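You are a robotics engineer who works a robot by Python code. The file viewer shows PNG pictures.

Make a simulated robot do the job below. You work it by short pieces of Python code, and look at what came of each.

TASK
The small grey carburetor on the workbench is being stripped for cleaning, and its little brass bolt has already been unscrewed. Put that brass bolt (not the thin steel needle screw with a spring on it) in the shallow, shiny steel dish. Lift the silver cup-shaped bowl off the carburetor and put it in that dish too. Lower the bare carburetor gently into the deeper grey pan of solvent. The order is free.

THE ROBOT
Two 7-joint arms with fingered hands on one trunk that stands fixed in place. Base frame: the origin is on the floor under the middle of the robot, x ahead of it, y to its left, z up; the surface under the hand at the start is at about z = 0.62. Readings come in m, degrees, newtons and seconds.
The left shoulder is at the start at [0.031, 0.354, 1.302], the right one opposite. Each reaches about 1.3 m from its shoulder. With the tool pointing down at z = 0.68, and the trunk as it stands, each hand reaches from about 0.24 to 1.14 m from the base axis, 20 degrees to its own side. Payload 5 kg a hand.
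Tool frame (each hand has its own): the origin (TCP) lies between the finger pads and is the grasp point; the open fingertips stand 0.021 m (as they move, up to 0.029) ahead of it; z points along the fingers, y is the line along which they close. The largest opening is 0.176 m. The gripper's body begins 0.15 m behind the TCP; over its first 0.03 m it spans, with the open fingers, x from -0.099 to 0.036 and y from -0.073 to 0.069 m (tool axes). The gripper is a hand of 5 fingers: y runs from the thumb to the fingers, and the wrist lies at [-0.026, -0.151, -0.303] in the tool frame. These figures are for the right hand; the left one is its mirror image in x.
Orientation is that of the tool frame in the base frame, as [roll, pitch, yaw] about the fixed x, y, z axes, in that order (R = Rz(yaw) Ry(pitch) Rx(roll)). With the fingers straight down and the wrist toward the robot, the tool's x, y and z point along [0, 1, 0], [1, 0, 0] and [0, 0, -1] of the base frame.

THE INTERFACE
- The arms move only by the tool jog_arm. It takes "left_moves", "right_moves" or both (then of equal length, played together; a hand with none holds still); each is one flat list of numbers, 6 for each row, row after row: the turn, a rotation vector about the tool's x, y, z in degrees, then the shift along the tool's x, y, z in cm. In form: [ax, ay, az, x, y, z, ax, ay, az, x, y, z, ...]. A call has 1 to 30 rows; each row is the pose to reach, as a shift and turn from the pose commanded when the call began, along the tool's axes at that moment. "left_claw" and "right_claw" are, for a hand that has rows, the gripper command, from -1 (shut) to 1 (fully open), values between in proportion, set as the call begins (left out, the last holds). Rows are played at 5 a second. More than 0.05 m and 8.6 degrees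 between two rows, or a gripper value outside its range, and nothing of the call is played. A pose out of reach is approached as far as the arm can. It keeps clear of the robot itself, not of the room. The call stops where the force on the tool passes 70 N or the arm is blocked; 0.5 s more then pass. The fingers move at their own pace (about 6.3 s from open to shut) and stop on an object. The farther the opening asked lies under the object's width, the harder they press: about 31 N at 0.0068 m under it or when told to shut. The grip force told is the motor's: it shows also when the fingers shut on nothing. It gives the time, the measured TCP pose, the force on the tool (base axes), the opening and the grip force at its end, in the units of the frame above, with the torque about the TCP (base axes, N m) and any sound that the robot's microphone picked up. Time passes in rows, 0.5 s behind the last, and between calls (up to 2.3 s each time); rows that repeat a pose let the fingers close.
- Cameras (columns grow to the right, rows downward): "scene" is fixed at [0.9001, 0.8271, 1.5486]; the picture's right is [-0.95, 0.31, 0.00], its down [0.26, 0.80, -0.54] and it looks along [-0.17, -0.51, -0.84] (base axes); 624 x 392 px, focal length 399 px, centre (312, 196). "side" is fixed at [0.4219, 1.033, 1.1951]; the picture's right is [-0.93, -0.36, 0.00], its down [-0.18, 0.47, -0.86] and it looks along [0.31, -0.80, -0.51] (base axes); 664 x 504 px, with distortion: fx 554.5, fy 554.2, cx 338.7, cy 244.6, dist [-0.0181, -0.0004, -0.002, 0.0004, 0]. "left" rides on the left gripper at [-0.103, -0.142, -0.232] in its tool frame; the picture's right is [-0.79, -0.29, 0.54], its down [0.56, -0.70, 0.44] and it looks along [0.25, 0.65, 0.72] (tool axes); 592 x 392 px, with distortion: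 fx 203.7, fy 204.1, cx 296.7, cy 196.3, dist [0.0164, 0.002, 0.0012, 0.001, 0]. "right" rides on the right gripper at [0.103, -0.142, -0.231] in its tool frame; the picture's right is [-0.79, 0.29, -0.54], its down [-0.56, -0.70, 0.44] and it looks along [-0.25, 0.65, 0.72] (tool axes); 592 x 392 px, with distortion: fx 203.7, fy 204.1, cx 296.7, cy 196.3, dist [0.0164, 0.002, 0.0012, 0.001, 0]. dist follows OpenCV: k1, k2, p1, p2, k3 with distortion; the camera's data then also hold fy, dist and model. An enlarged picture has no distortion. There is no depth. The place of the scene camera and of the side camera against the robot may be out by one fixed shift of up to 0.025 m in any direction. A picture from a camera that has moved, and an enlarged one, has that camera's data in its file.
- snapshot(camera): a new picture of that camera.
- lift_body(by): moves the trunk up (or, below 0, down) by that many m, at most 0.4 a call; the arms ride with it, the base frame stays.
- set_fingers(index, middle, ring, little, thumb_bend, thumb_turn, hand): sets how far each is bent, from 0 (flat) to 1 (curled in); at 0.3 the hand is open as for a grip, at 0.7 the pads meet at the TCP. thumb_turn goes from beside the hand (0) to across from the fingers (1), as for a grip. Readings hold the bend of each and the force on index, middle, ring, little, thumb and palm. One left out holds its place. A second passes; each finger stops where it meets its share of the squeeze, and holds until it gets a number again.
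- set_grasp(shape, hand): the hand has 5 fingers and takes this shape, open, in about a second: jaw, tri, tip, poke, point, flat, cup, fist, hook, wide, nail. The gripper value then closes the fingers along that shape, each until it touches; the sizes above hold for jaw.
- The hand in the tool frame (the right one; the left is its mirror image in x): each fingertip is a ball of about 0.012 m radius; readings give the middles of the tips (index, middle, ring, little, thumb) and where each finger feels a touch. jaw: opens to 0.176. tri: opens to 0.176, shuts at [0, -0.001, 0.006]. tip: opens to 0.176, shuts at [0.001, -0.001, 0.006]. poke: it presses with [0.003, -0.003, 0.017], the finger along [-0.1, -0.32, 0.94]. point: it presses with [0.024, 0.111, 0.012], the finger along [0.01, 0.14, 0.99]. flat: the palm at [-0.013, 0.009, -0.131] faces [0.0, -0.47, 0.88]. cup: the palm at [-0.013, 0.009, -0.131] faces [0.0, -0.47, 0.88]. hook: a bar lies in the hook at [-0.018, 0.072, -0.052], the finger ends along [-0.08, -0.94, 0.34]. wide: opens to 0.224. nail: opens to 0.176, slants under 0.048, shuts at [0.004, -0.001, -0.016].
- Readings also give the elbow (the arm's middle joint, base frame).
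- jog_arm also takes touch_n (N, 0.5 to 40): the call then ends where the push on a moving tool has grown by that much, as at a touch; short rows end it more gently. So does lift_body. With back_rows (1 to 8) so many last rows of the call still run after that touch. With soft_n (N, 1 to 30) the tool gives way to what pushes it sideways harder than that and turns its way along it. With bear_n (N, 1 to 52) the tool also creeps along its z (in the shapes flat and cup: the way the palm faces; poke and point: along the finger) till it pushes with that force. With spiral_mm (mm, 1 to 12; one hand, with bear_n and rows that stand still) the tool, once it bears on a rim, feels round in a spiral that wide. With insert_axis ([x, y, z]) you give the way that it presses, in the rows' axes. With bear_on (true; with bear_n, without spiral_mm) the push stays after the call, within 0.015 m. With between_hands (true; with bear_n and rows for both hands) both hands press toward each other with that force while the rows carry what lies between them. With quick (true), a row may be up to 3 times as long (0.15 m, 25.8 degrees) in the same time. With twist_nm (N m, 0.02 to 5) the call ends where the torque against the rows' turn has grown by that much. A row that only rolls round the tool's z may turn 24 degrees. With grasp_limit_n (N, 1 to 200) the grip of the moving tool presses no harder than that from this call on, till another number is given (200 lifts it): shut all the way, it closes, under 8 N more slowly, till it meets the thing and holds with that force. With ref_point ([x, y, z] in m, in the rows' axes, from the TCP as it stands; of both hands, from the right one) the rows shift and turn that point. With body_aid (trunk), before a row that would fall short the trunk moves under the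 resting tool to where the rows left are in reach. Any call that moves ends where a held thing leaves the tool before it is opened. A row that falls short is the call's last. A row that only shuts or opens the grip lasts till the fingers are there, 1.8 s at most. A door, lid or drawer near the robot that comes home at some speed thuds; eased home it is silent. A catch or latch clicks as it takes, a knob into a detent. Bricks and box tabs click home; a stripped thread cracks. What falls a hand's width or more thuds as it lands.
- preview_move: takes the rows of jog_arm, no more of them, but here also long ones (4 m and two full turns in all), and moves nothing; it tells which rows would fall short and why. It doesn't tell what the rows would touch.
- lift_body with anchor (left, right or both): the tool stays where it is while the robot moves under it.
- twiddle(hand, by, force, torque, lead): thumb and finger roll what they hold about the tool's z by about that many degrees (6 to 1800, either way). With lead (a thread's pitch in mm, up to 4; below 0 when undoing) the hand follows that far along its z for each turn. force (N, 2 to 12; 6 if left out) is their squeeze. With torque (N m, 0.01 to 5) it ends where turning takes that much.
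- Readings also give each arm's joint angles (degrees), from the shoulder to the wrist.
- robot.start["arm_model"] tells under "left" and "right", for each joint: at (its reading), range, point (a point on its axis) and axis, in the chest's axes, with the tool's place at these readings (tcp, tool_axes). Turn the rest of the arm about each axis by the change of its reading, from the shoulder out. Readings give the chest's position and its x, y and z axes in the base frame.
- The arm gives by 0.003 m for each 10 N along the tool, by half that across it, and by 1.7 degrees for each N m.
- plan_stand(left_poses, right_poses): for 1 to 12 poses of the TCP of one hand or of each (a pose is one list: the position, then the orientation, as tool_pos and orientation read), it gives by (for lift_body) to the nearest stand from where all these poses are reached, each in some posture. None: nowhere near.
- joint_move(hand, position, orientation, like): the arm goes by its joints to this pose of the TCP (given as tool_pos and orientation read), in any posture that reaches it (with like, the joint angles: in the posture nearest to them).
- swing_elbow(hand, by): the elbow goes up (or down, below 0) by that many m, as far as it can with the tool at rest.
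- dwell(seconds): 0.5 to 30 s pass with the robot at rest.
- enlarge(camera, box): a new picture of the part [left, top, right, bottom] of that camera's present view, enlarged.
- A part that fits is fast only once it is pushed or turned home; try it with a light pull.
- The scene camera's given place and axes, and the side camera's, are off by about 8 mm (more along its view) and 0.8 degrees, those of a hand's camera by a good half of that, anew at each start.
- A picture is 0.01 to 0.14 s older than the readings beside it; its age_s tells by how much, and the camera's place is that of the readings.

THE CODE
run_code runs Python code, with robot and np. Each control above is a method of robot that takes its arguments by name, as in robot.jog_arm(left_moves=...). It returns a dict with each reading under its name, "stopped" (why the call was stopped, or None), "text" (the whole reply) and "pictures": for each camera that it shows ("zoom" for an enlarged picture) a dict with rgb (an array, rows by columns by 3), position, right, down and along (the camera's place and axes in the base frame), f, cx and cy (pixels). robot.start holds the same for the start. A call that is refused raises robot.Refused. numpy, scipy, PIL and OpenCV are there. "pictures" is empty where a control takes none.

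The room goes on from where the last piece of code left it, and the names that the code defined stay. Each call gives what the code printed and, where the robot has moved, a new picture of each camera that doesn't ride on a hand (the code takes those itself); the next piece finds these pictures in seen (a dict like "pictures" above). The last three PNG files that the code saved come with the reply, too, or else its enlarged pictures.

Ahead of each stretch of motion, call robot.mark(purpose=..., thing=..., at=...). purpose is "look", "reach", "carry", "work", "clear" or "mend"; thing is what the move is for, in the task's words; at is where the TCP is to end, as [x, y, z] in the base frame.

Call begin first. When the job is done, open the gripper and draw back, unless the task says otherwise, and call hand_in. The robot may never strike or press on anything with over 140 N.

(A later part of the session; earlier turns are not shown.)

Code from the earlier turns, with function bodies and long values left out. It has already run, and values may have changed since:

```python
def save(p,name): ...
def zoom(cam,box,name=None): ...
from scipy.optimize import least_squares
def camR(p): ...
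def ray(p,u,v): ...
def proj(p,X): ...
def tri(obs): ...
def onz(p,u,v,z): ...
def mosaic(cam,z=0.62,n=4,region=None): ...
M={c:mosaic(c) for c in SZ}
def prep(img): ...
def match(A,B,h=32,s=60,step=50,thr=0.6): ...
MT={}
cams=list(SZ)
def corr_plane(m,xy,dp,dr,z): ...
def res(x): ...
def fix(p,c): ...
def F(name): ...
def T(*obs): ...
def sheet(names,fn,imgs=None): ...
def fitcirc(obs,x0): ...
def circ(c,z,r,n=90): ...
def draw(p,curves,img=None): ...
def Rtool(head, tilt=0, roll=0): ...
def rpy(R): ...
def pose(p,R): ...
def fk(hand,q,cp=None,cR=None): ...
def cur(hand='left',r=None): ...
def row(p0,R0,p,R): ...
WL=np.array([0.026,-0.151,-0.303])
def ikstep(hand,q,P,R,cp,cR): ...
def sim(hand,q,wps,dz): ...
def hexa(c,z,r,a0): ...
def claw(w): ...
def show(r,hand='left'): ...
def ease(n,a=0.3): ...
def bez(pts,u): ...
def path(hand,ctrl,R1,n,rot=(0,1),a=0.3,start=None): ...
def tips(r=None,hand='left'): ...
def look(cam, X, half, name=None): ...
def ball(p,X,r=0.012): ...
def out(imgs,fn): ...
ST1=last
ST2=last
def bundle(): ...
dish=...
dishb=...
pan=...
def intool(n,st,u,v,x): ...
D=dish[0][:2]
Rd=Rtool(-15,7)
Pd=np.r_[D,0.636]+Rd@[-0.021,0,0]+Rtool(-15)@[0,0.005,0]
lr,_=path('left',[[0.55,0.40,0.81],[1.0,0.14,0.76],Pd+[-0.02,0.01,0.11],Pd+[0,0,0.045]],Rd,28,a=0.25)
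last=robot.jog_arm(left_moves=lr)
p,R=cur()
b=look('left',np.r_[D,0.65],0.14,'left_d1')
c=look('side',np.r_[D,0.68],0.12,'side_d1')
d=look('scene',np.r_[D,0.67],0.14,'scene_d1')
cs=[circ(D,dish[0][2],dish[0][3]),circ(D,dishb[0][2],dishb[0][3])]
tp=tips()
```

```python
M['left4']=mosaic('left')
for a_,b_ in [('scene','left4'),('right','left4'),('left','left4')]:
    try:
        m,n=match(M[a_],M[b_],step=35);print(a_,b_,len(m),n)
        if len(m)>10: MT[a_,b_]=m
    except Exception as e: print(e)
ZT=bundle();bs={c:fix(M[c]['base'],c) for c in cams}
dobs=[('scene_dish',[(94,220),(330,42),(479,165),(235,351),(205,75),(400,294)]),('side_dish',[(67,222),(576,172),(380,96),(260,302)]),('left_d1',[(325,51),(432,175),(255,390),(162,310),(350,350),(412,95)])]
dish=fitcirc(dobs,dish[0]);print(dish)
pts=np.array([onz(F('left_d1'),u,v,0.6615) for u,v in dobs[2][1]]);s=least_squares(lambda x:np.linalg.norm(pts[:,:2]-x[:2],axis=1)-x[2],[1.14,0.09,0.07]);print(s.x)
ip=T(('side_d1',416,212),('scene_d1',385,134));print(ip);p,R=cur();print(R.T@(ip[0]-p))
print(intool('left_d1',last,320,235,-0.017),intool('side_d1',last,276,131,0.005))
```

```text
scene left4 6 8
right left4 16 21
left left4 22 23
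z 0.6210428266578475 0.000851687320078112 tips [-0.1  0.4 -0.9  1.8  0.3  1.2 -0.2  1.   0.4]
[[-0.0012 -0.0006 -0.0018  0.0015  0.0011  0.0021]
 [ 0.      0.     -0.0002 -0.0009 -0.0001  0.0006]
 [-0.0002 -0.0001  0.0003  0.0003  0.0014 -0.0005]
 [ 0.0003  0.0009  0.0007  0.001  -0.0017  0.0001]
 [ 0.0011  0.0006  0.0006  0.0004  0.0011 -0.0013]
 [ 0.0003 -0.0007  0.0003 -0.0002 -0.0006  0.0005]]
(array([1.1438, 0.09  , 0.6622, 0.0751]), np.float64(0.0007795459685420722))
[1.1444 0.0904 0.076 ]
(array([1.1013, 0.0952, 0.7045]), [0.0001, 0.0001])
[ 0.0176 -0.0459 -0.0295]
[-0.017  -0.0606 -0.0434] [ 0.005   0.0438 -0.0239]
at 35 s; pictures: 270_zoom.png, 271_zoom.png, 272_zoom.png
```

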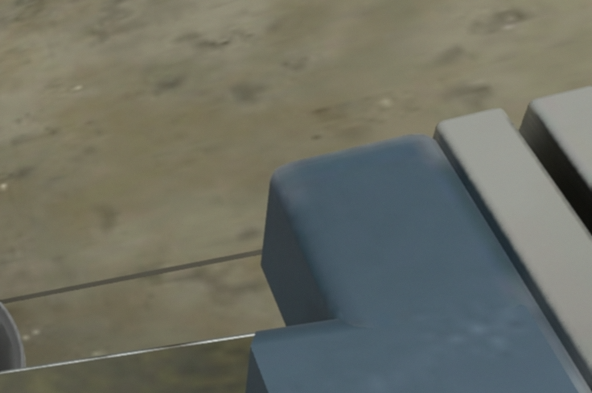

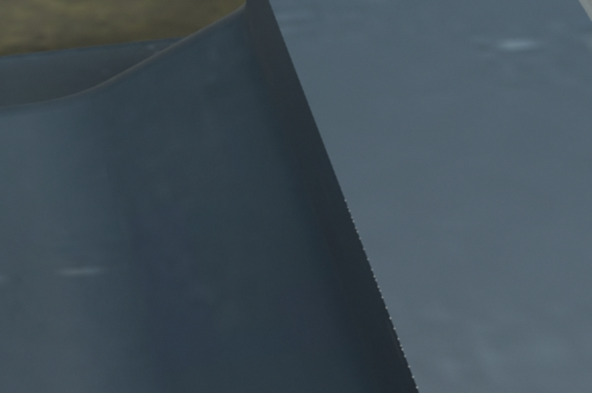

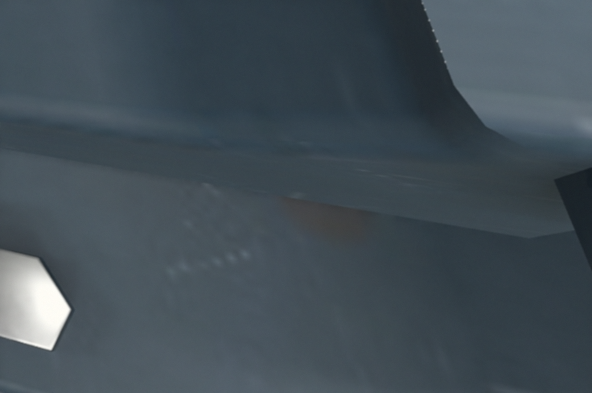

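```python
D=np.array([1.144,0.0902])
Pd=np.r_[D,0.6345]+Rtool(-15)@[-0.017,0.011,0];print(Pd)
lr,_=path('left',[Pd+[0,0,0.04],Pd+[0,0,0.03],Pd],Rd,10,a=0.3)
pv=robot.preview_move(left_moves=lr)['text'];print(pv)
if 'every row is in reach' in pv:
    robot.mark(purpose='carry',thing='brass bolt',at=[float(v) for v in Pd])
    last=robot.jog_arm(left_moves=lr,touch_n=2.5);show(last)
    b=look('left',np.r_[D,0.65],0.14,'left_d2');c=look('side',np.r_[D,0.66],0.10,'side_d2');d=look('scene',np.r_[D,0.65],0.12,'scene_d2')
    out([q['rgb'] for q in (b,c)],'f2.png');out([d['rgb']],'f3.png')
```

```text
[1.1502 0.0709 0.6345]
every row is in reach
left fingertips at the last pose, as now bent (base frame): [[1.16, 0.064, 0.65], [1.138, 0.09, 0.732], [1.141, 0.119, 0.745], [1.142, 0.139, 0.754], [1.134, 0.074, 0.65]]
t 37.5 stopped: None
  tool_pos [1.1522, 0.0707, 0.6337]
  orientation [173.3, 0.2, 74.7]
  wrist_force [1.3, 0.2, 0.3]
  ft_torque [0.03, 0.02, -0.01]
  grip_width 0.0001
  gripper_force 5.8
  finger forces [3.8, 0.1, 0.1, 0.1, 4.4, 0.1]
  fingertips [[-0.0045, 0.0126, -0.0138], [0.0155, -0.0048, -0.0994], [0.045, -0.0083, -0.1125], [0.0632, -0.0112, -0.1212], [-0.0027, -0.0143, -0.0173]]
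  joint angles [82.8, 1.2, -66.0, 32.0, 48.9, -44.4, 17.9]
  elbow [0.5475, 0.3309, 0.9688]
  chest [0.0583, -0.0007, 1.1014]
  + left_touch [[-0.0048, 0.0033, -0.0092], None, None, None, [-0.0034, -0.0053, -0.0069]]
  + left joints allow a turn about the tool's z of [0.0, -30.0]
at 38 s; pictures: scene, side, f2.png, f3.png
```

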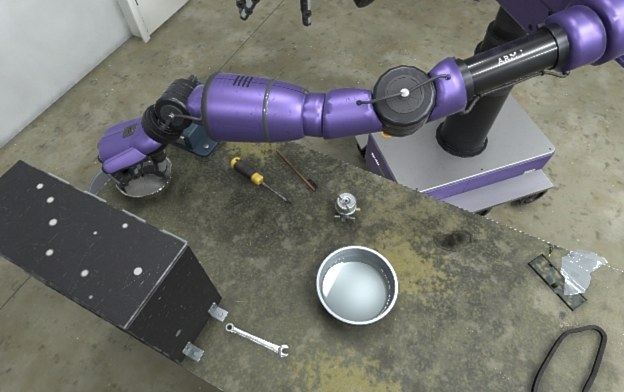

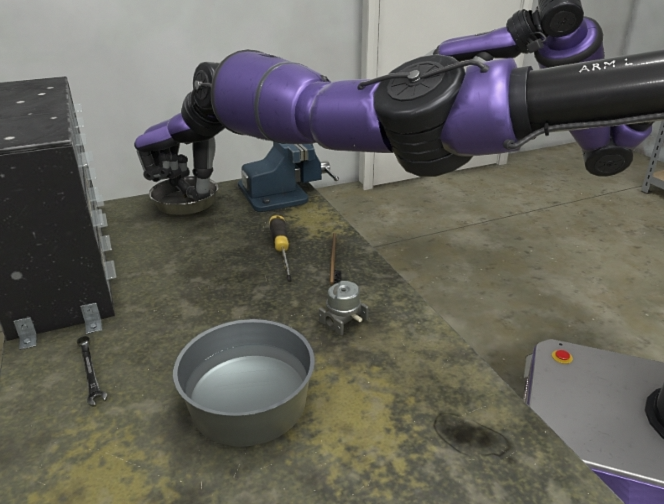

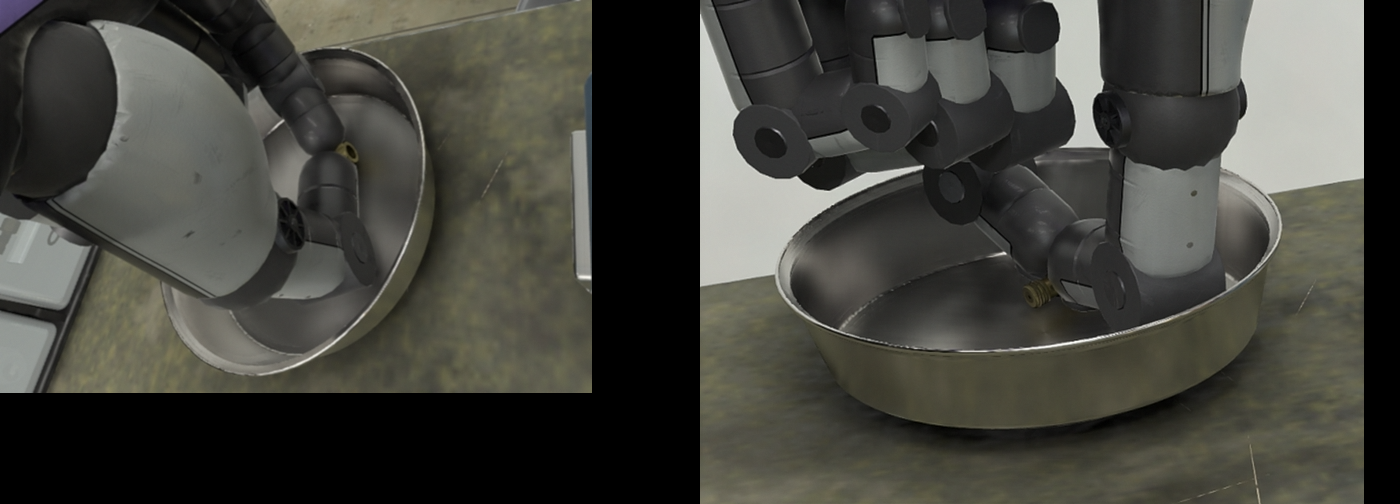

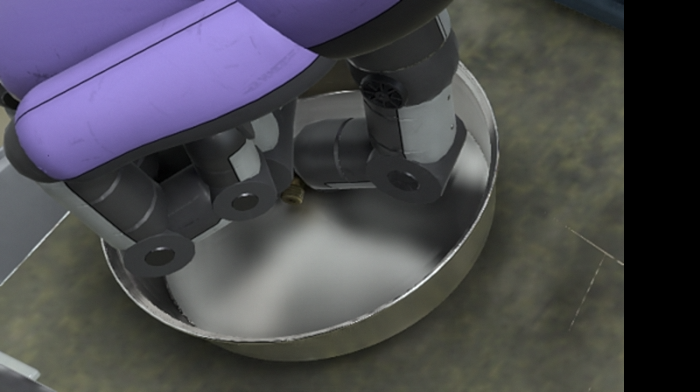

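```python
p,R=cur()
robot.mark(purpose='clear',thing='brass bolt',at=[float(v) for v in p+[-0.01,0.003,0.06]])
last=robot.jog_arm(left_moves=[0.0]*6*2,left_claw=claw(0.014));show(last)
b=look('left',np.r_[D,0.65],0.12,'left_d2')
lr,_=path('left',[p+[0,0,0.04],p+[-0.01,0.003,0.06]],Rd,7,a=0.35)
last=robot.jog_arm(left_moves=lr);show(last)
c=look('left',np.r_[D,0.65],0.12,'left_d3');d=look('scene',np.r_[D,0.65],0.12,'scene_d3')
out([q['rgb'] for q in (b,c)],'f2.png');out([d['rgb']],'f3.png')
```

```text
t 39.2 stopped: None
  tool_pos [1.152, 0.0722, 0.6348]
  orientation [173.2, -0.2, 75.2]
  wrist_force [-1.1, 1.4, 1.0]
  ft_torque [-0.03, -0.07, 0.03]
  grip_width 0.0138
  gripper_force 0.1
  finger forces [4.4, 0.0, 0.0, 0.1, 0.1, 0.0]
  fingertips [[-0.0046, 0.0193, -0.0137], [0.0148, -0.0094, -0.086], [0.0441, -0.0106, -0.0988], [0.0636, -0.0131, -0.1094], [-0.0024, -0.021, -0.0167]]
  joint angles [82.7, 1.4, -66.5, 32.6, 47.8, -44.7, 19.5]
  elbow [0.5446, 0.3314, 0.966]
  chest [0.0582, -0.0007, 1.1014]
  + left_mean force [-1.02, 0.59, 0.39]
  + left_touch [[-0.0005, 0.0569, -0.0347], None, None, None, None]
  + right_mean force [-0.03, 0.07, 0.2]
  + left joints allow a turn about the tool's z of [0.0, -30.0]
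t 41.1 stopped: None
  tool_pos [1.1413, 0.0724, 0.6938]
  orientation [172.8, 0.0, 74.9]
  wrist_force [-0.6, -0.4, -0.1]
  ft_torque [0.05, 0.02, 0.01]
  grip_width 0.0142
  gripper_force 0.0
  finger forces [0.1, 0.0, 0.1, 0.0, 0.0, 0.1]
  fingertips [[-0.0057, 0.02, -0.0141], [0.0161, -0.0065, -0.0822], [0.0435, -0.0118, -0.0974], [0.0645, -0.0143, -0.1078], [-0.0024, -0.021, -0.0167]]
  joint angles [85.8, 6.4, -70.9, 42.9, 50.3, -49.4, 24.9]
  elbow [0.5528, 0.3751, 0.9925]
  chest [0.0583, -0.0007, 1.1011]
  + left joints allow a turn about the tool's z of [20.0, -40.0]
at 41 s; pictures: scene, side, f2.png, f3.png
```

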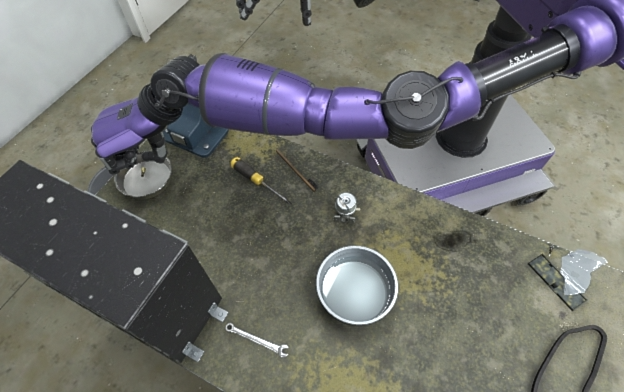

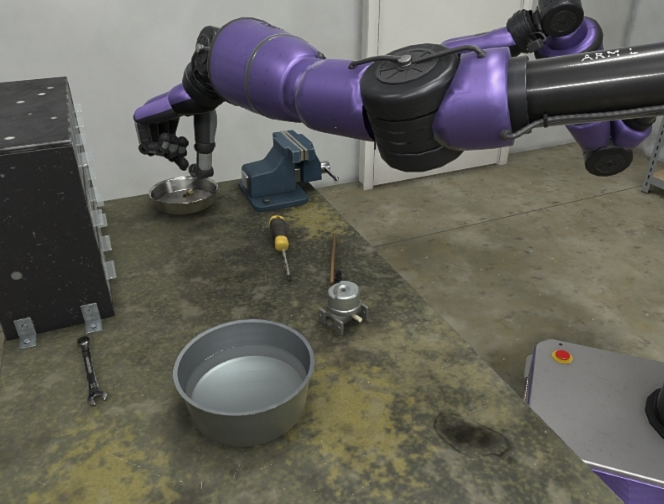

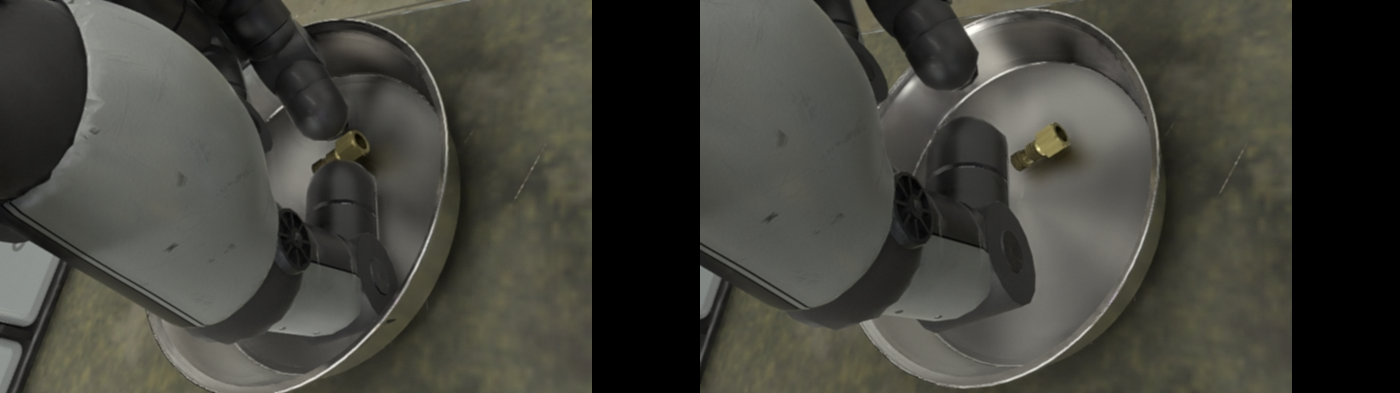

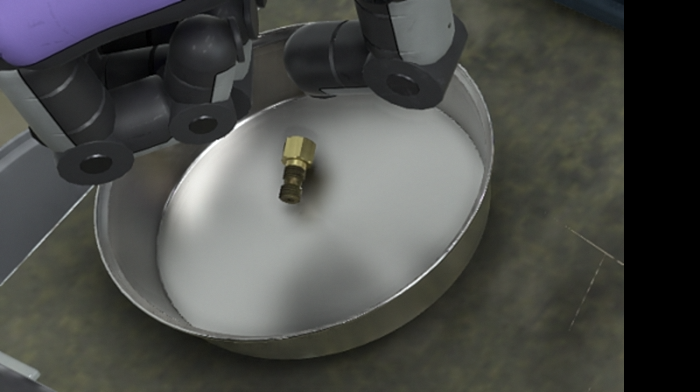

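```python
print('bolt in dish',T(('left_d3',362,132),('scene_d3',301,144)),T(('left_d3',316,163),('scene_d3',290,199)))
pts=np.array([onz(F('scene_d3'),u,v,0.6622) for u,v in [(94,215),(493,148),(240,339),(400,286),(130,300)]]);print(least_squares(lambda x:np.linalg.norm(pts[:,:2]-x[:2],axis=1)-x[2],[1.14,0.09,0.07]).x)
hc=T(('side_carb',234,113),('scene_carb',178.5,143),('left_carb',280.5,78),('right_carb',140.5,168.5),('left_f1',547,76));print(hc)
C=hc[0][:2]
Rb=Rtool(-8,4);Pb=np.r_[C,0.672]-Rb@[-0.0043,-0.001,0.007];print(Pb)
lr,P=path('left',[[1.11,0.09,0.76],[0.75,0.31,0.77],Pb+[0,0,0.09],Pb+[0,0,0.05]],Rb,20,a=0.25)
pv=robot.preview_move(left_moves=lr+row(*cur(),Pb,Rb))['text'];print(pv)
if 'every row is in reach' in pv:
    robot.mark(purpose='reach',thing='silver cup-shaped bowl',at=[float(v) for v in Pb])
    last=robot.jog_arm(left_moves=lr,left_claw=claw(0.11))
    last=robot.set_grasp(shape='tip',hand='left');show(last)
    b=look('left',np.r_[C,0.665],0.08,'left_c1');c=look('side',np.r_[C,0.68],0.09,'side_c1')
    cs=[circ(C,hc[0][2],0.004),circ(C,hc[0][2]-0.024,0.026)]
    out([draw(q,cs) for q in (b,c)],'f2.png')
```

```text
bolt in dish (array([1.1496, 0.0547, 0.6407]), [0.0015, 0.0015]) (array([1.1568, 0.0788, 0.6385]), [0.0013, 0.0013])
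[1.1464 0.0869 0.075 ]
(array([0.6659, 0.3537, 0.6833]), [0.0012, 0.0004, 0.0016, 0.0005, 0.0002])
[0.667  0.3579 0.6791]
every row is in reach
left fingertips at the last pose, as now bent (base frame): [[0.684, 0.35, 0.693], [0.656, 0.376, 0.759], [0.654, 0.404, 0.774], [0.654, 0.425, 0.784], [0.644, 0.358, 0.693]]
t 46.5 stopped: None
  tool_pos [0.6659, 0.3577, 0.7277]
  orientation [175.9, -0.1, 82.0]
  wrist_force [0.8, 0.2, -0.7]
  ft_torque [0.01, -0.01, -0.01]
  grip_width 0.1662
  gripper_force 0.1
  finger forces [0.0, 0.1, 0.0, 0.0, 0.1, 0.0]
  fingertips [[-0.0001, 0.0977, 0.0062], [0.0149, -0.0062, -0.082], [0.0435, -0.0118, -0.0974], [0.0645, -0.0143, -0.1078], [0.0004, -0.1024, 0.0024]]
  joint angles [71.3, 69.1, -69.2, 135.6, 42.7, -70.8, 61.8]
  elbow [0.2533, 0.8099, 1.0108]
  chest [0.058, -0.0007, 1.1012]
at 47 s; pictures: scene, side, f2.png
```

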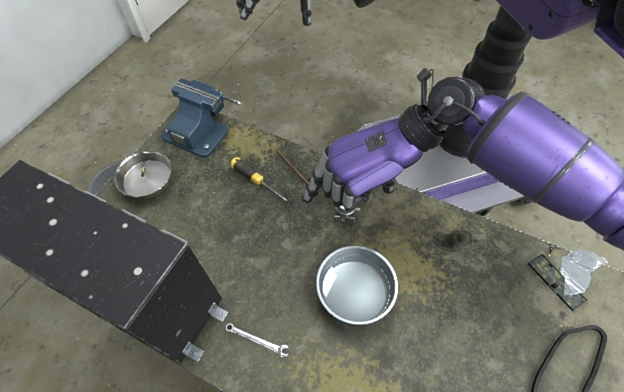

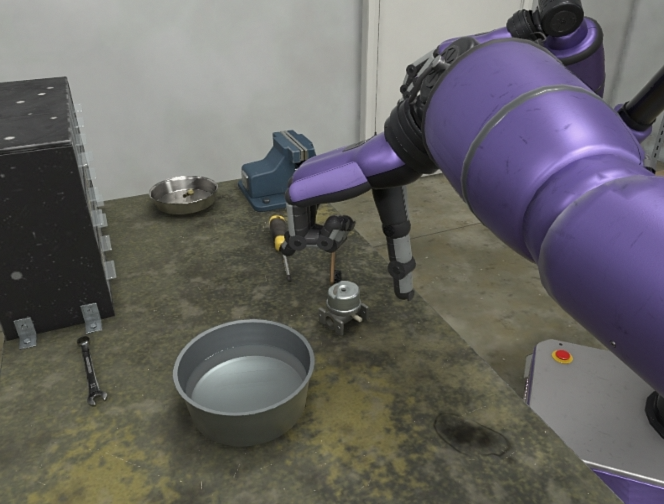

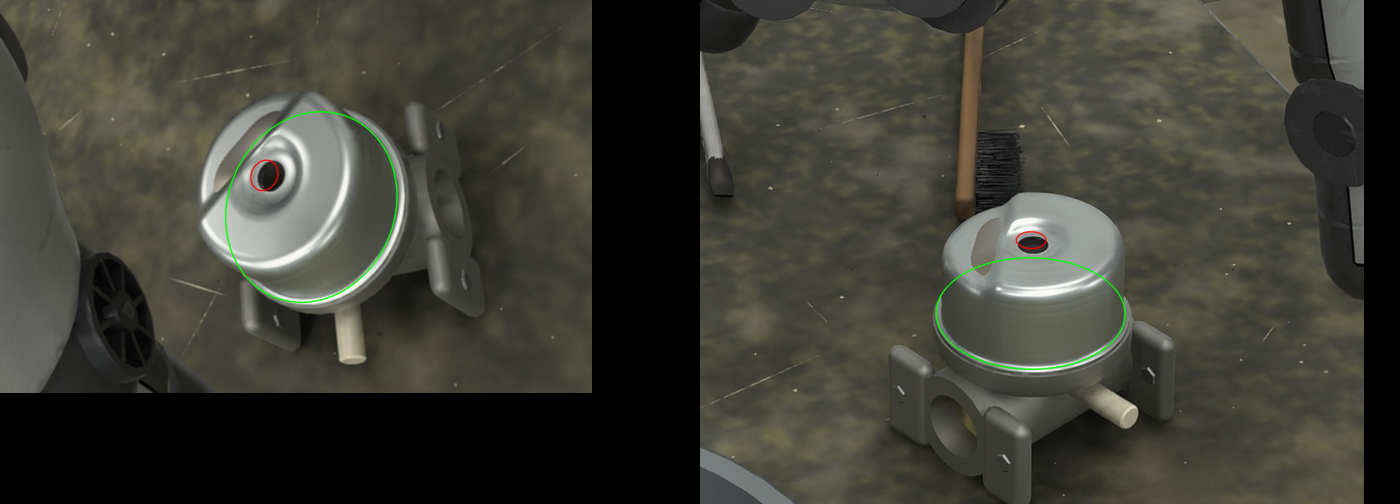

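```python
hc=T(('side_c1',333,245),('left_c1',271,176),('scene_carb',178.5,143),('left_f1',547,76));print(hc)
C=hc[0][:2];ZH=hc[0][2]
Pb=np.r_[C,ZH-0.011]-Rb@[-0.002,-0.0015,0.006];print(Pb)
lr,P=path('left',[Pb+[0,0,0.03],Pb],Rb,12,a=0.3)
robot.mark(purpose='reach',thing='silver cup-shaped bowl',at=[float(v) for v in Pb])
last=robot.jog_arm(left_moves=lr,left_claw=claw(0.066));show(last)
tp=tips();print(tp[[0,4]],tp[[0,4]].mean(0))
b=look('left',np.r_[C,0.665],0.09,'left_c2');c=look('side',np.r_[C,0.675],0.08,'side_c2')
out([draw(q,[ball(q,tp[0]),ball(q,tp[4])]) for q in (b,c)],'f2.png')
```

```text
(array([0.6658, 0.3533, 0.6818]), [0.0004, 0.0007, 0.0003, 0.001])
[0.6671 0.3551 0.6769]
t 49.6 stopped: None
  tool_pos [0.6677, 0.3556, 0.6771]
  orientation [175.9, -0.1, 82.0]
  wrist_force [-0.1, 0.4, -0.6]
  ft_torque [-0.07, 0.03, 0.04]
  grip_width 0.0629
  gripper_force 0.2
  finger forces [0.0, 0.0, 0.0, 0.1, 0.0, 0.1]
  fingertips [[-0.001, 0.0457, 0.0074], [0.0159, -0.0067, -0.0822], [0.0439, -0.0133, -0.0962], [0.0639, -0.0149, -0.1077], [0.0002, -0.0473, 0.0061]]
  joint angles [66.5, 67.9, -71.0, 133.8, 36.4, -67.9, 63.3]
  elbow [0.2525, 0.8051, 0.988]
  chest [0.058, -0.0007, 1.1012]
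  + left joints allow a turn about the tool's z of [230.0, -100.0]
[[0.7132 0.3482 0.673 ]
 [0.6214 0.3623 0.6676]] [0.6673 0.3553 0.6703]
at 50 s; pictures: scene, side, f2.png
```

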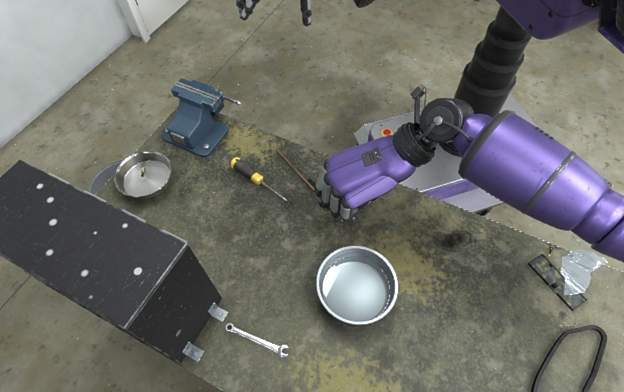

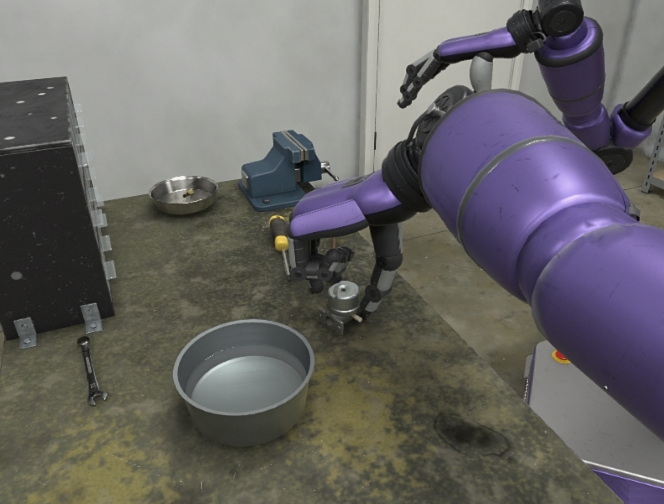

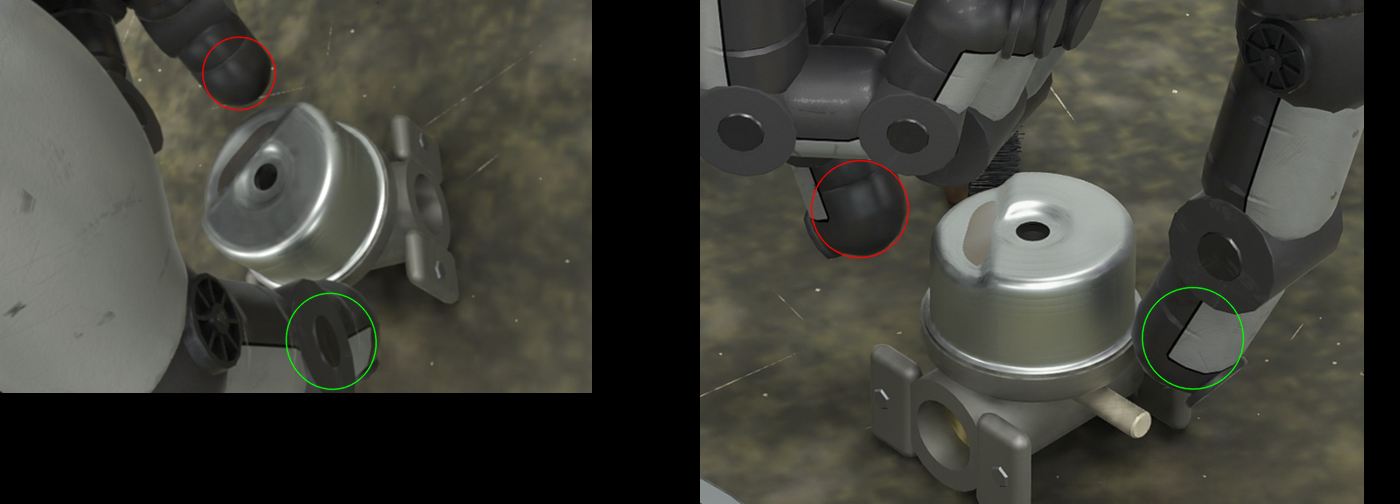

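```python
p,R=cur();r1=row(p,R,p+[-0.002,-0.0015,0.001],R)
robot.mark(purpose='reach',thing='silver cup-shaped bowl',at=[float(v) for v in p+[-0.002,-0.0015,0.001]])
last=robot.jog_arm(left_moves=r1*3,left_claw=-1,grasp_limit_n=7);show(last)
SB=last
b=look('side',np.r_[C,0.675],0.08,'side_c3')
ff=last['left_finger forces']
if ff[0]>3 and ff[4]>3:
    p,R=cur()
    robot.mark(purpose='carry',thing='silver cup-shaped bowl',at=[1.148,0.114,0.654])
    last=robot.jog_arm(left_moves=sum([row(p,R,p+[0,0,z],R) for z in [0.002,0.005,0.009,0.014,0.020,0.026,0.032]],[]));show(last)
c=look('side',np.r_[C,0.675],0.08,'side_c4')
out([b['rgb'],c['rgb']],'f2.png')
```

```text
t 50.7 stopped: None
  tool_pos [0.665, 0.3541, 0.6776]
  orientation [176.0, -0.1, 82.0]
  wrist_force [0.9, 0.3, -0.4]
  ft_torque [-0.02, -0.01, -0.04]
  grip_width 0.0468
  gripper_force 7.0
  finger forces [5.1, 0.0, 0.1, 0.1, 5.0, 0.1]
  fingertips [[-0.0009, 0.0375, 0.0071], [0.0151, -0.0059, -0.0854], [0.0442, -0.011, -0.0991], [0.0629, -0.0136, -0.1093], [-0.0007, -0.0338, 0.0048]]
  joint angles [66.5, 67.8, -70.9, 134.2, 36.3, -68.3, 63.6]
  elbow [0.2559, 0.8027, 0.9888]
  chest [0.0581, -0.0006, 1.1012]
  + left_mean force [-0.34, 0.48, 0.16]
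  + left_touch [[-0.0006, 0.0281, 0.0049], None, None, None, [-0.0021, -0.0222, 0.0062]]
  + right_mean force [0.07, -0.05, -0.09]
  + left joints allow a turn about the tool's z of [230.0, -100.0]
t 52.5 stopped: None
  tool_pos [0.6641, 0.3544, 0.7113]
  orientation [175.9, -0.2, 82.0]
  wrist_force [-0.7, 0.0, -0.4]
  ft_torque [0.01, 0.02, 0.02]
  grip_width 0.0449
  gripper_force 7.5
  finger forces [6.4, 0.1, 0.1, 0.0, 6.5, 0.0]
  fingertips [[0.0001, 0.0378, 0.0073], [0.0146, -0.0039, -0.1023], [0.0431, -0.0084, -0.1145], [0.0651, -0.0091, -0.1235], [0.0008, -0.0331, 0.0056]]
  joint angles [70.1, 68.4, -70.4, 135.4, 40.2, -70.2, 62.9]
  elbow [0.2554, 0.8038, 1.0018]
  chest [0.0589, -0.0007, 1.1014]
  + left_touch [[-0.0005, 0.028, 0.0069], None, None, None, [-0.0001, -0.0223, 0.0067]]
  + left joints allow a turn about the tool's z of [230.0, -100.0]
at 53 s; pictures: scene, side, f2.png
```

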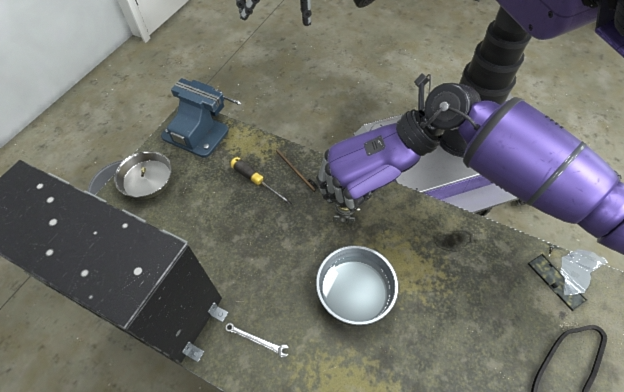

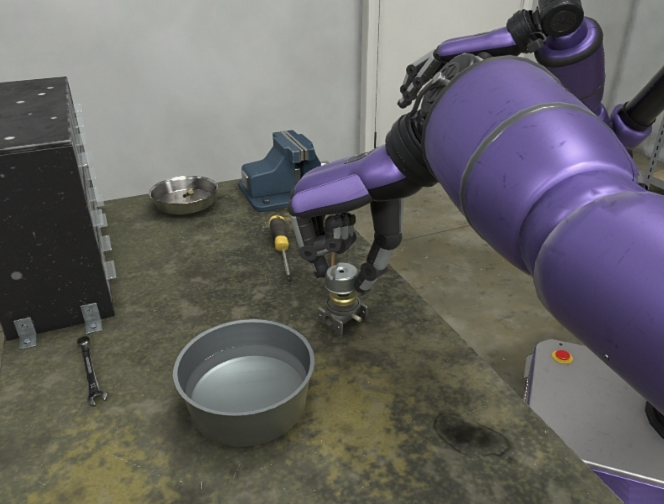

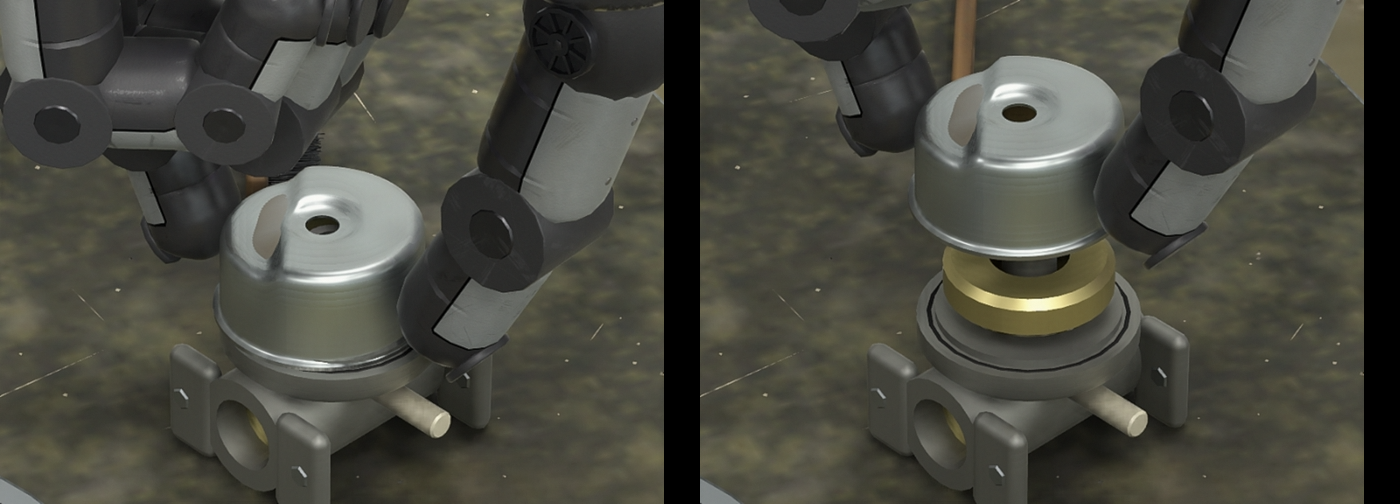

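```python
def circ2(n,pts,z):
    P=np.array([onz(F(n),u,v,z) for u,v in pts]);return least_squares(lambda x:np.linalg.norm(P[:,:2]-x[:2],axis=1)-x[2],np.r_[P[:,:2].mean(0),0.07]).x
print('old scene',circ2('scene_dish',dobs[0][1],0.6622))
print('hand',circ2('left_d3',[(335,9),(458,140),(265,387),(162,325),(380,337),(430,55)],0.6622))
p,R=cur()
a=fix(zoom('scene',[105,145,190,203],'scene_dish2'),'scene');b=look('left',p,0.08,'left_c4')
out([draw(a,[circ(D,0.6622,0.0751)]),b['rgb']],'f2.png')
```

```text
old scene [1.1441 0.0898 0.0747]
hand [1.1478 0.0867 0.0749]
at 53 s; pictures: f2.png
```

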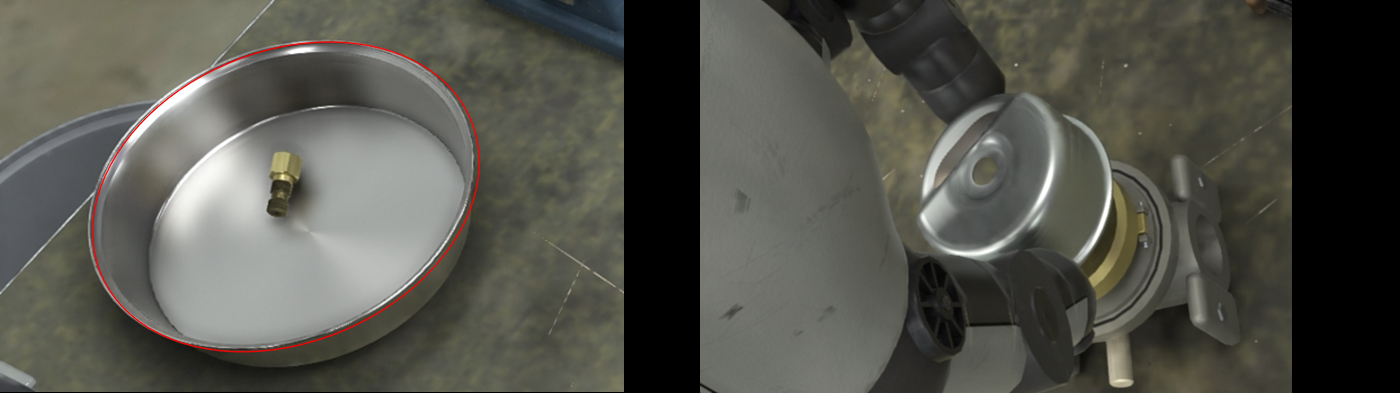

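```python
hb=T(('side_c4',319,113),('left_c4',285,171));p,R=cur();print(hb,R.T@(hb[0]-p))
D2=np.array([1.147,0.087])
Rd2=Rtool(-15,6);Pd2=np.r_[D2,0.656]+Rtool(-15)@[0.0255,0.0,0];print(Pd2)
lr,P=path('left',[p+[0.01,-0.005,0.06],[1.05,0.16,0.78],Pd2+[-0.02,0.01,0.10],Pd2+[0,0,0.045]],Rd2,24,a=0.25)
pv=robot.preview_move(left_moves=lr+row(p,R,Pd2,Rd2))['text'];print(pv)
if 'every row is in reach' in pv:
    robot.mark(purpose='carry',thing='silver cup-shaped bowl',at=[float(v) for v in Pd2])
    last=robot.jog_arm(left_moves=lr);show(last)
    b=look('left',np.r_[D2,0.65],0.14,'left_d5');c=look('side',np.r_[D2,0.68],0.11,'side_d5')
    cs=[circ(D2,0.6622,0.075),circ(Pd2[:2]+[0.003,-0.001],0.6337,0.026)]
    out([draw(q,cs) for q in (b,c)],'f2.png')
    a=look('side',np.r_[C,0.652],0.06,'side_bare');d=look('scene',np.r_[C,0.652],0.075,'scene_bare')
    out([a['rgb'],d['rgb']],'f3.png')
```

```text
(array([0.6699, 0.3527, 0.7146]), [0.0005, 0.0005]) [-0.0009  0.0063 -0.0029]
[1.1536 0.1116 0.656 ]
every row is in reach
left fingertips at the last pose, as now bent (base frame): [[1.192, 0.101, 0.652], [1.145, 0.13, 0.757], [1.147, 0.159, 0.767], [1.151, 0.18, 0.777], [1.124, 0.12, 0.647]]
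t 57.9 stopped: None
  tool_pos [1.1541, 0.1106, 0.6988]
  orientation [174.3, 0.3, 75.0]
  wrist_force [-0.7, -0.7, -0.2]
  ft_torque [-0.02, -0.02, 0.01]
  grip_width 0.0468
  gripper_force 6.5
  finger forces [6.6, 0.0, 0.1, 0.0, 6.7, 0.0]
  fingertips [[0.0002, 0.0371, 0.0068], [0.0146, -0.0039, -0.1023], [0.0437, -0.0084, -0.1146], [0.0651, -0.0091, -0.1235], [0.0011, -0.0341, 0.0054]]
  joint angles [87.0, 6.6, -69.4, 37.9, 55.1, -49.4, 18.1]
  elbow [0.5524, 0.3763, 1.0051]
  chest [0.0592, -0.0007, 1.1016]
  + left_touch [[0.002, 0.028, 0.0058], None, None, None, [0.001, -0.0222, 0.0068]]
  + left joints allow a turn about the tool's z of [10.0, -40.0]
at 58 s; pictures: scene, side, f2.png, f3.png
```

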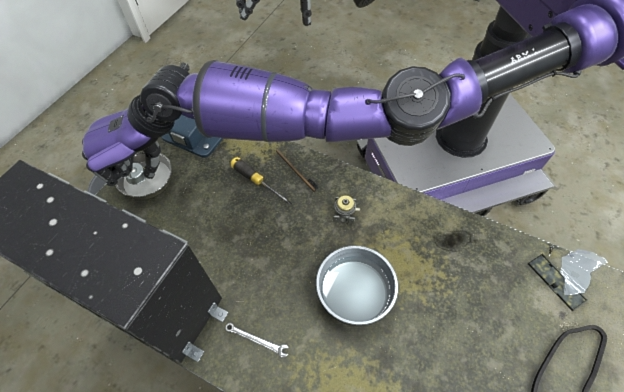

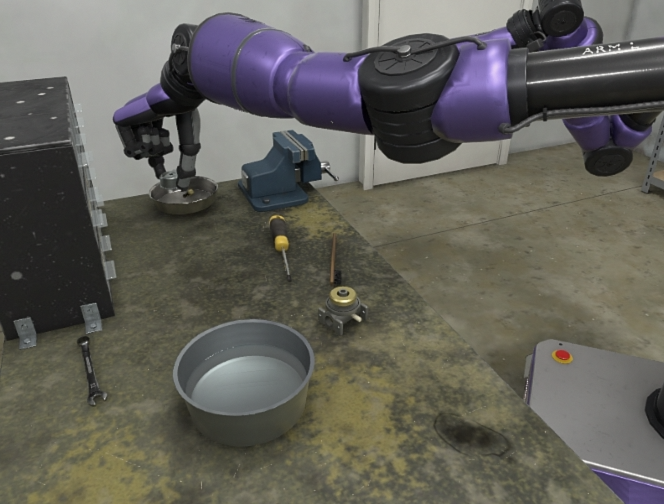

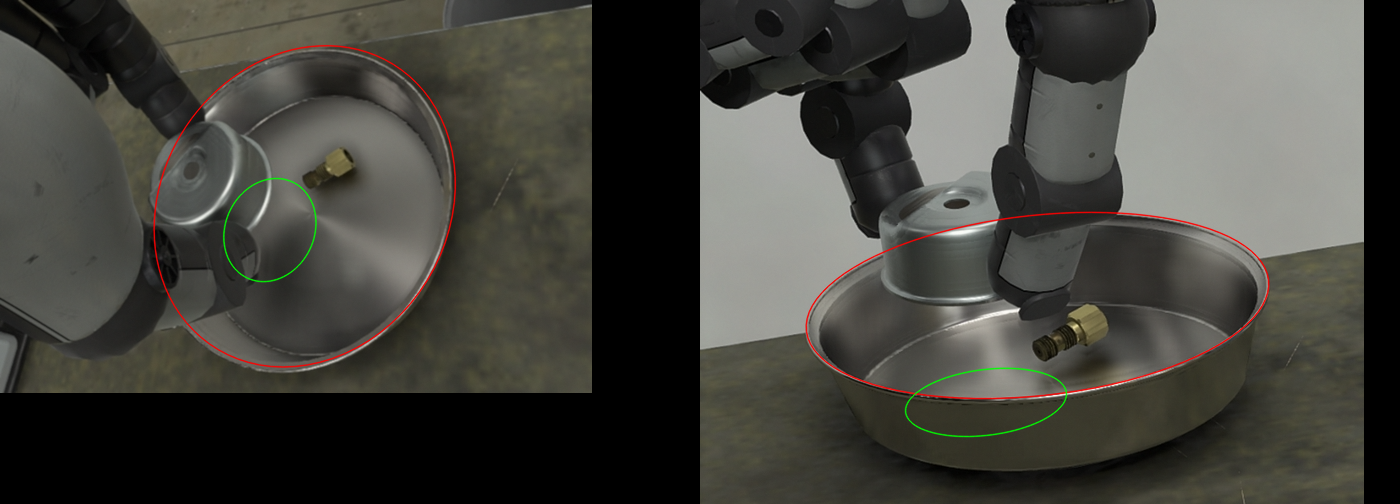

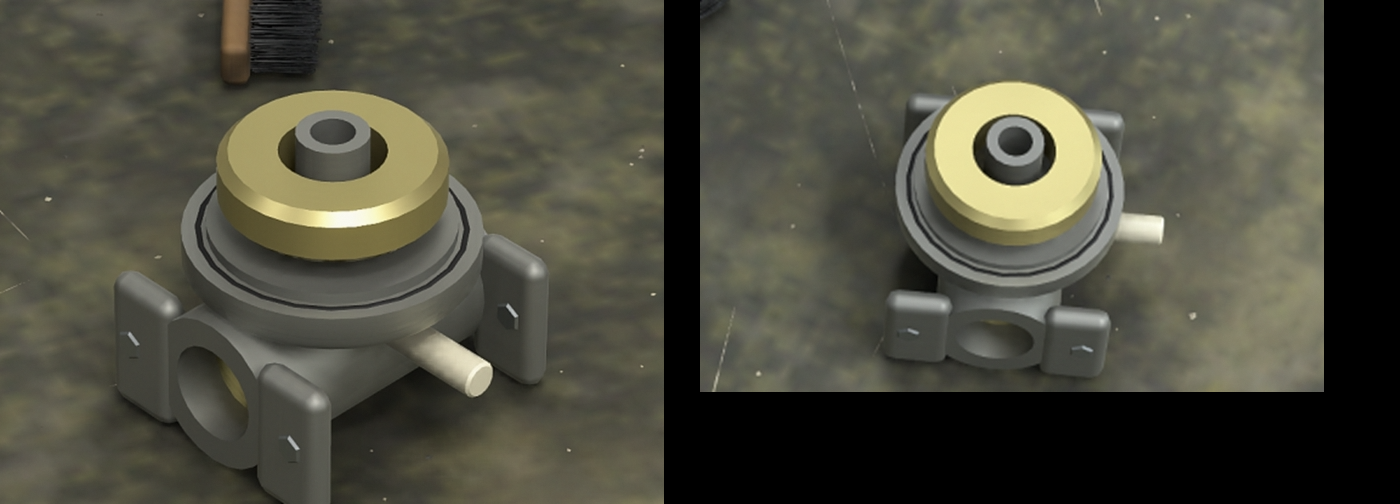

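```python
Pd2=np.r_[D2,0.6545]+Rtool(-15)@[0.0255,-0.003,0]
Rd2=Rtool(-15,5)
lr,P=path('left',[Pd2+[0,0,0.035],Pd2+[0,0,0.025],Pd2],Rd2,10,a=0.3)
pv=robot.preview_move(left_moves=lr)['text'];print(pv)
if 'every row is in reach' in pv:
    robot.mark(purpose='carry',thing='silver cup-shaped bowl',at=[float(v) for v in Pd2])
    last=robot.jog_arm(left_moves=lr,touch_n=2.0);show(last)
    b=look('left',np.r_[D2,0.65],0.13,'left_d6');c=look('side',np.r_[D2,0.665],0.10,'side_d6')
    out([q['rgb'] for q in (b,c)],'f2.png')
```

```text
every row is in reach
left fingertips at the last pose, as now bent (base frame): [[1.188, 0.104, 0.652], [1.143, 0.131, 0.758], [1.145, 0.161, 0.769], [1.149, 0.181, 0.778], [1.12, 0.123, 0.648]]
t 60.6 stopped: stopped in row 10 (left hand): the force on the tool changed by as much as was asked; the commanded pose now lies on the row's line, as far along as the tool got
  tool_pos [1.1497, 0.1132, 0.6597]
  orientation [174.8, 0.0, 74.7]
  wrist_force [0.8, 0.6, 0.4]
  ft_torque [0.03, -0.01, -0.03]
  grip_width 0.046
  gripper_force 6.6
  finger forces [6.8, 0.0, 0.0, 0.0, 6.8, 0.0]
  fingertips [[-0.0011, 0.0378, 0.007], [0.0146, -0.0039, -0.1023], [0.0437, -0.0084, -0.1146], [0.0651, -0.0091, -0.1235], [-0.0002, -0.0329, 0.0051]]
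  joint angles [84.9, 5.6, -69.0, 35.8, 54.1, -47.5, 17.0]
  elbow [0.5509, 0.369, 0.9798]
  chest [0.0593, -0.0008, 1.1015]
  + left_touch [[-0.0001, 0.0288, 0.0062], None, None, None, [-0.001, -0.022, 0.0065]]
  + left joints allow a turn about the tool's z of [10.0, -30.0]
  + stopped in row 10 (left hand) the force on the tool changed by as much as was asked; the commanded pose now lies on the row's line, as far along as the tool got
at 61 s; pictures: scene, side, f2.png
```

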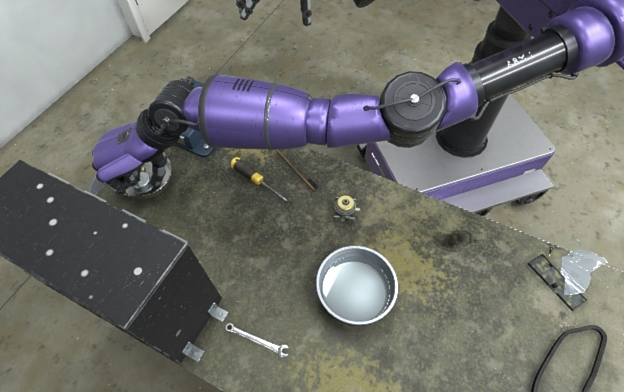

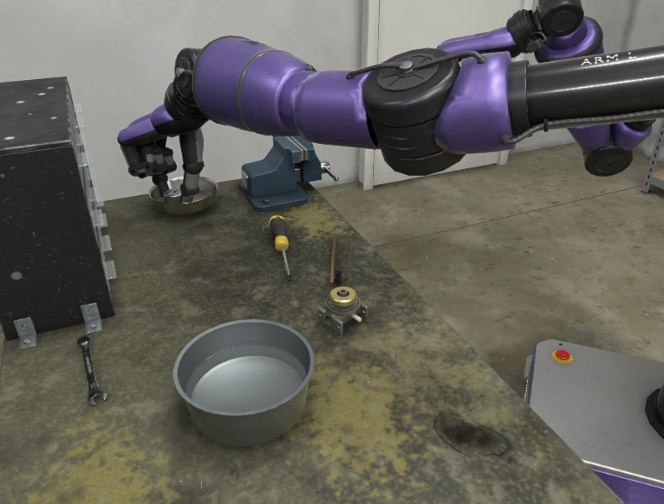

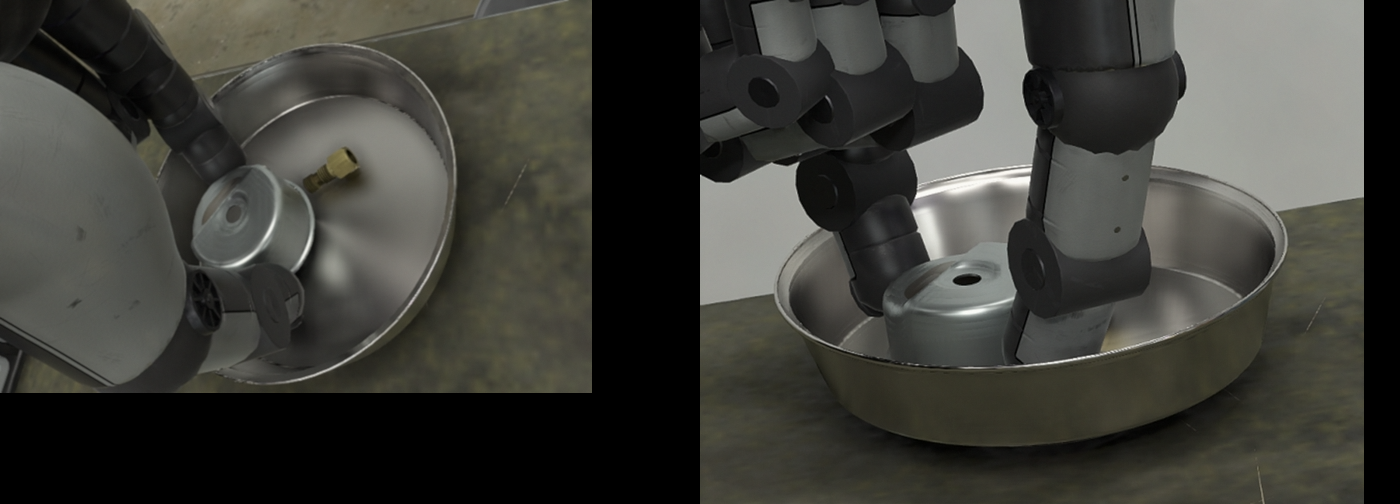

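```python
p,R=cur()
robot.mark(purpose='clear',thing='silver cup-shaped bowl',at=[float(v) for v in p+[-0.012,0.004,0.07]])
last=robot.jog_arm(left_moves=[0.0]*6*2,left_claw=claw(0.057));show(last)
b=look('left',np.r_[D2,0.65],0.12,'left_d7')
if max(last['left_finger forces'])<3:
    lr,_=path('left',[p+[0,0,0.055],p+[-0.012,0.004,0.07]],Rd2,8,a=0.4)
    last=robot.jog_arm(left_moves=lr);show(last)
c=look('left',np.r_[D2,0.65],0.12,'left_d8');d=look('scene',np.r_[D2,0.65],0.12,'scene_d8')
out([q['rgb'] for q in (b,c)],'f2.png');out([d['rgb']],'f3.png')
```

```text
t 61.8 stopped: None
  tool_pos [1.1497, 0.1133, 0.6599]
  orientation [174.8, 0.1, 74.7]
  wrist_force [0.4, 0.2, 1.4]
  ft_torque [0.02, 0.05, -0.07]
  grip_width 0.054
  gripper_force 0.1
  finger forces [0.0, 0.1, 0.0, 0.0, 0.5, 0.0]
  fingertips [[-0.0008, 0.0404, 0.0071], [0.0146, -0.0039, -0.1023], [0.0435, -0.008, -0.1152], [0.0665, -0.0086, -0.1238], [-0.0005, -0.0394, 0.005]]
  joint angles [85.0, 5.6, -69.0, 35.8, 54.2, -47.5, 17.0]
  elbow [0.5511, 0.3655, 0.9822]
  chest [0.0592, -0.0008, 1.1016]
  + left_mean force [0.28, -0.22, 0.44]
  + left_touch [None, None, None, None, [-0.0075, -0.0447, 0.0226]]
  + right_mean force [-0.08, 0.15, -0.12]
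  + left joints allow a turn about the tool's z of [10.0, -30.0]
t 63.9 stopped: None
  tool_pos [1.1393, 0.1179, 0.7302]
  orientation [175.1, 0.0, 74.9]
  wrist_force [-0.1, 0.7, -0.4]
  ft_torque [0.01, 0.02, -0.04]
  grip_width 0.0563
  gripper_force 0.1
  finger forces [0.0, 0.1, 0.1, 0.1, 0.0, 0.0]
  fingertips [[0.0005, 0.0421, 0.0067], [0.0152, -0.0066, -0.0832], [0.0424, -0.0112, -0.097], [0.0629, -0.0137, -0.108], [-0.0004, -0.0418, 0.0054]]
  joint angles [87.3, 9.2, -67.6, 44.3, 52.9, -54.4, 20.4]
  elbow [0.5521, 0.3986, 1.0062]
  chest [0.0593, -0.0008, 1.1015]
  + left joints allow a turn about the tool's z of [20.0, -50.0]
at 64 s; pictures: scene, side, f2.png, f3.png
```

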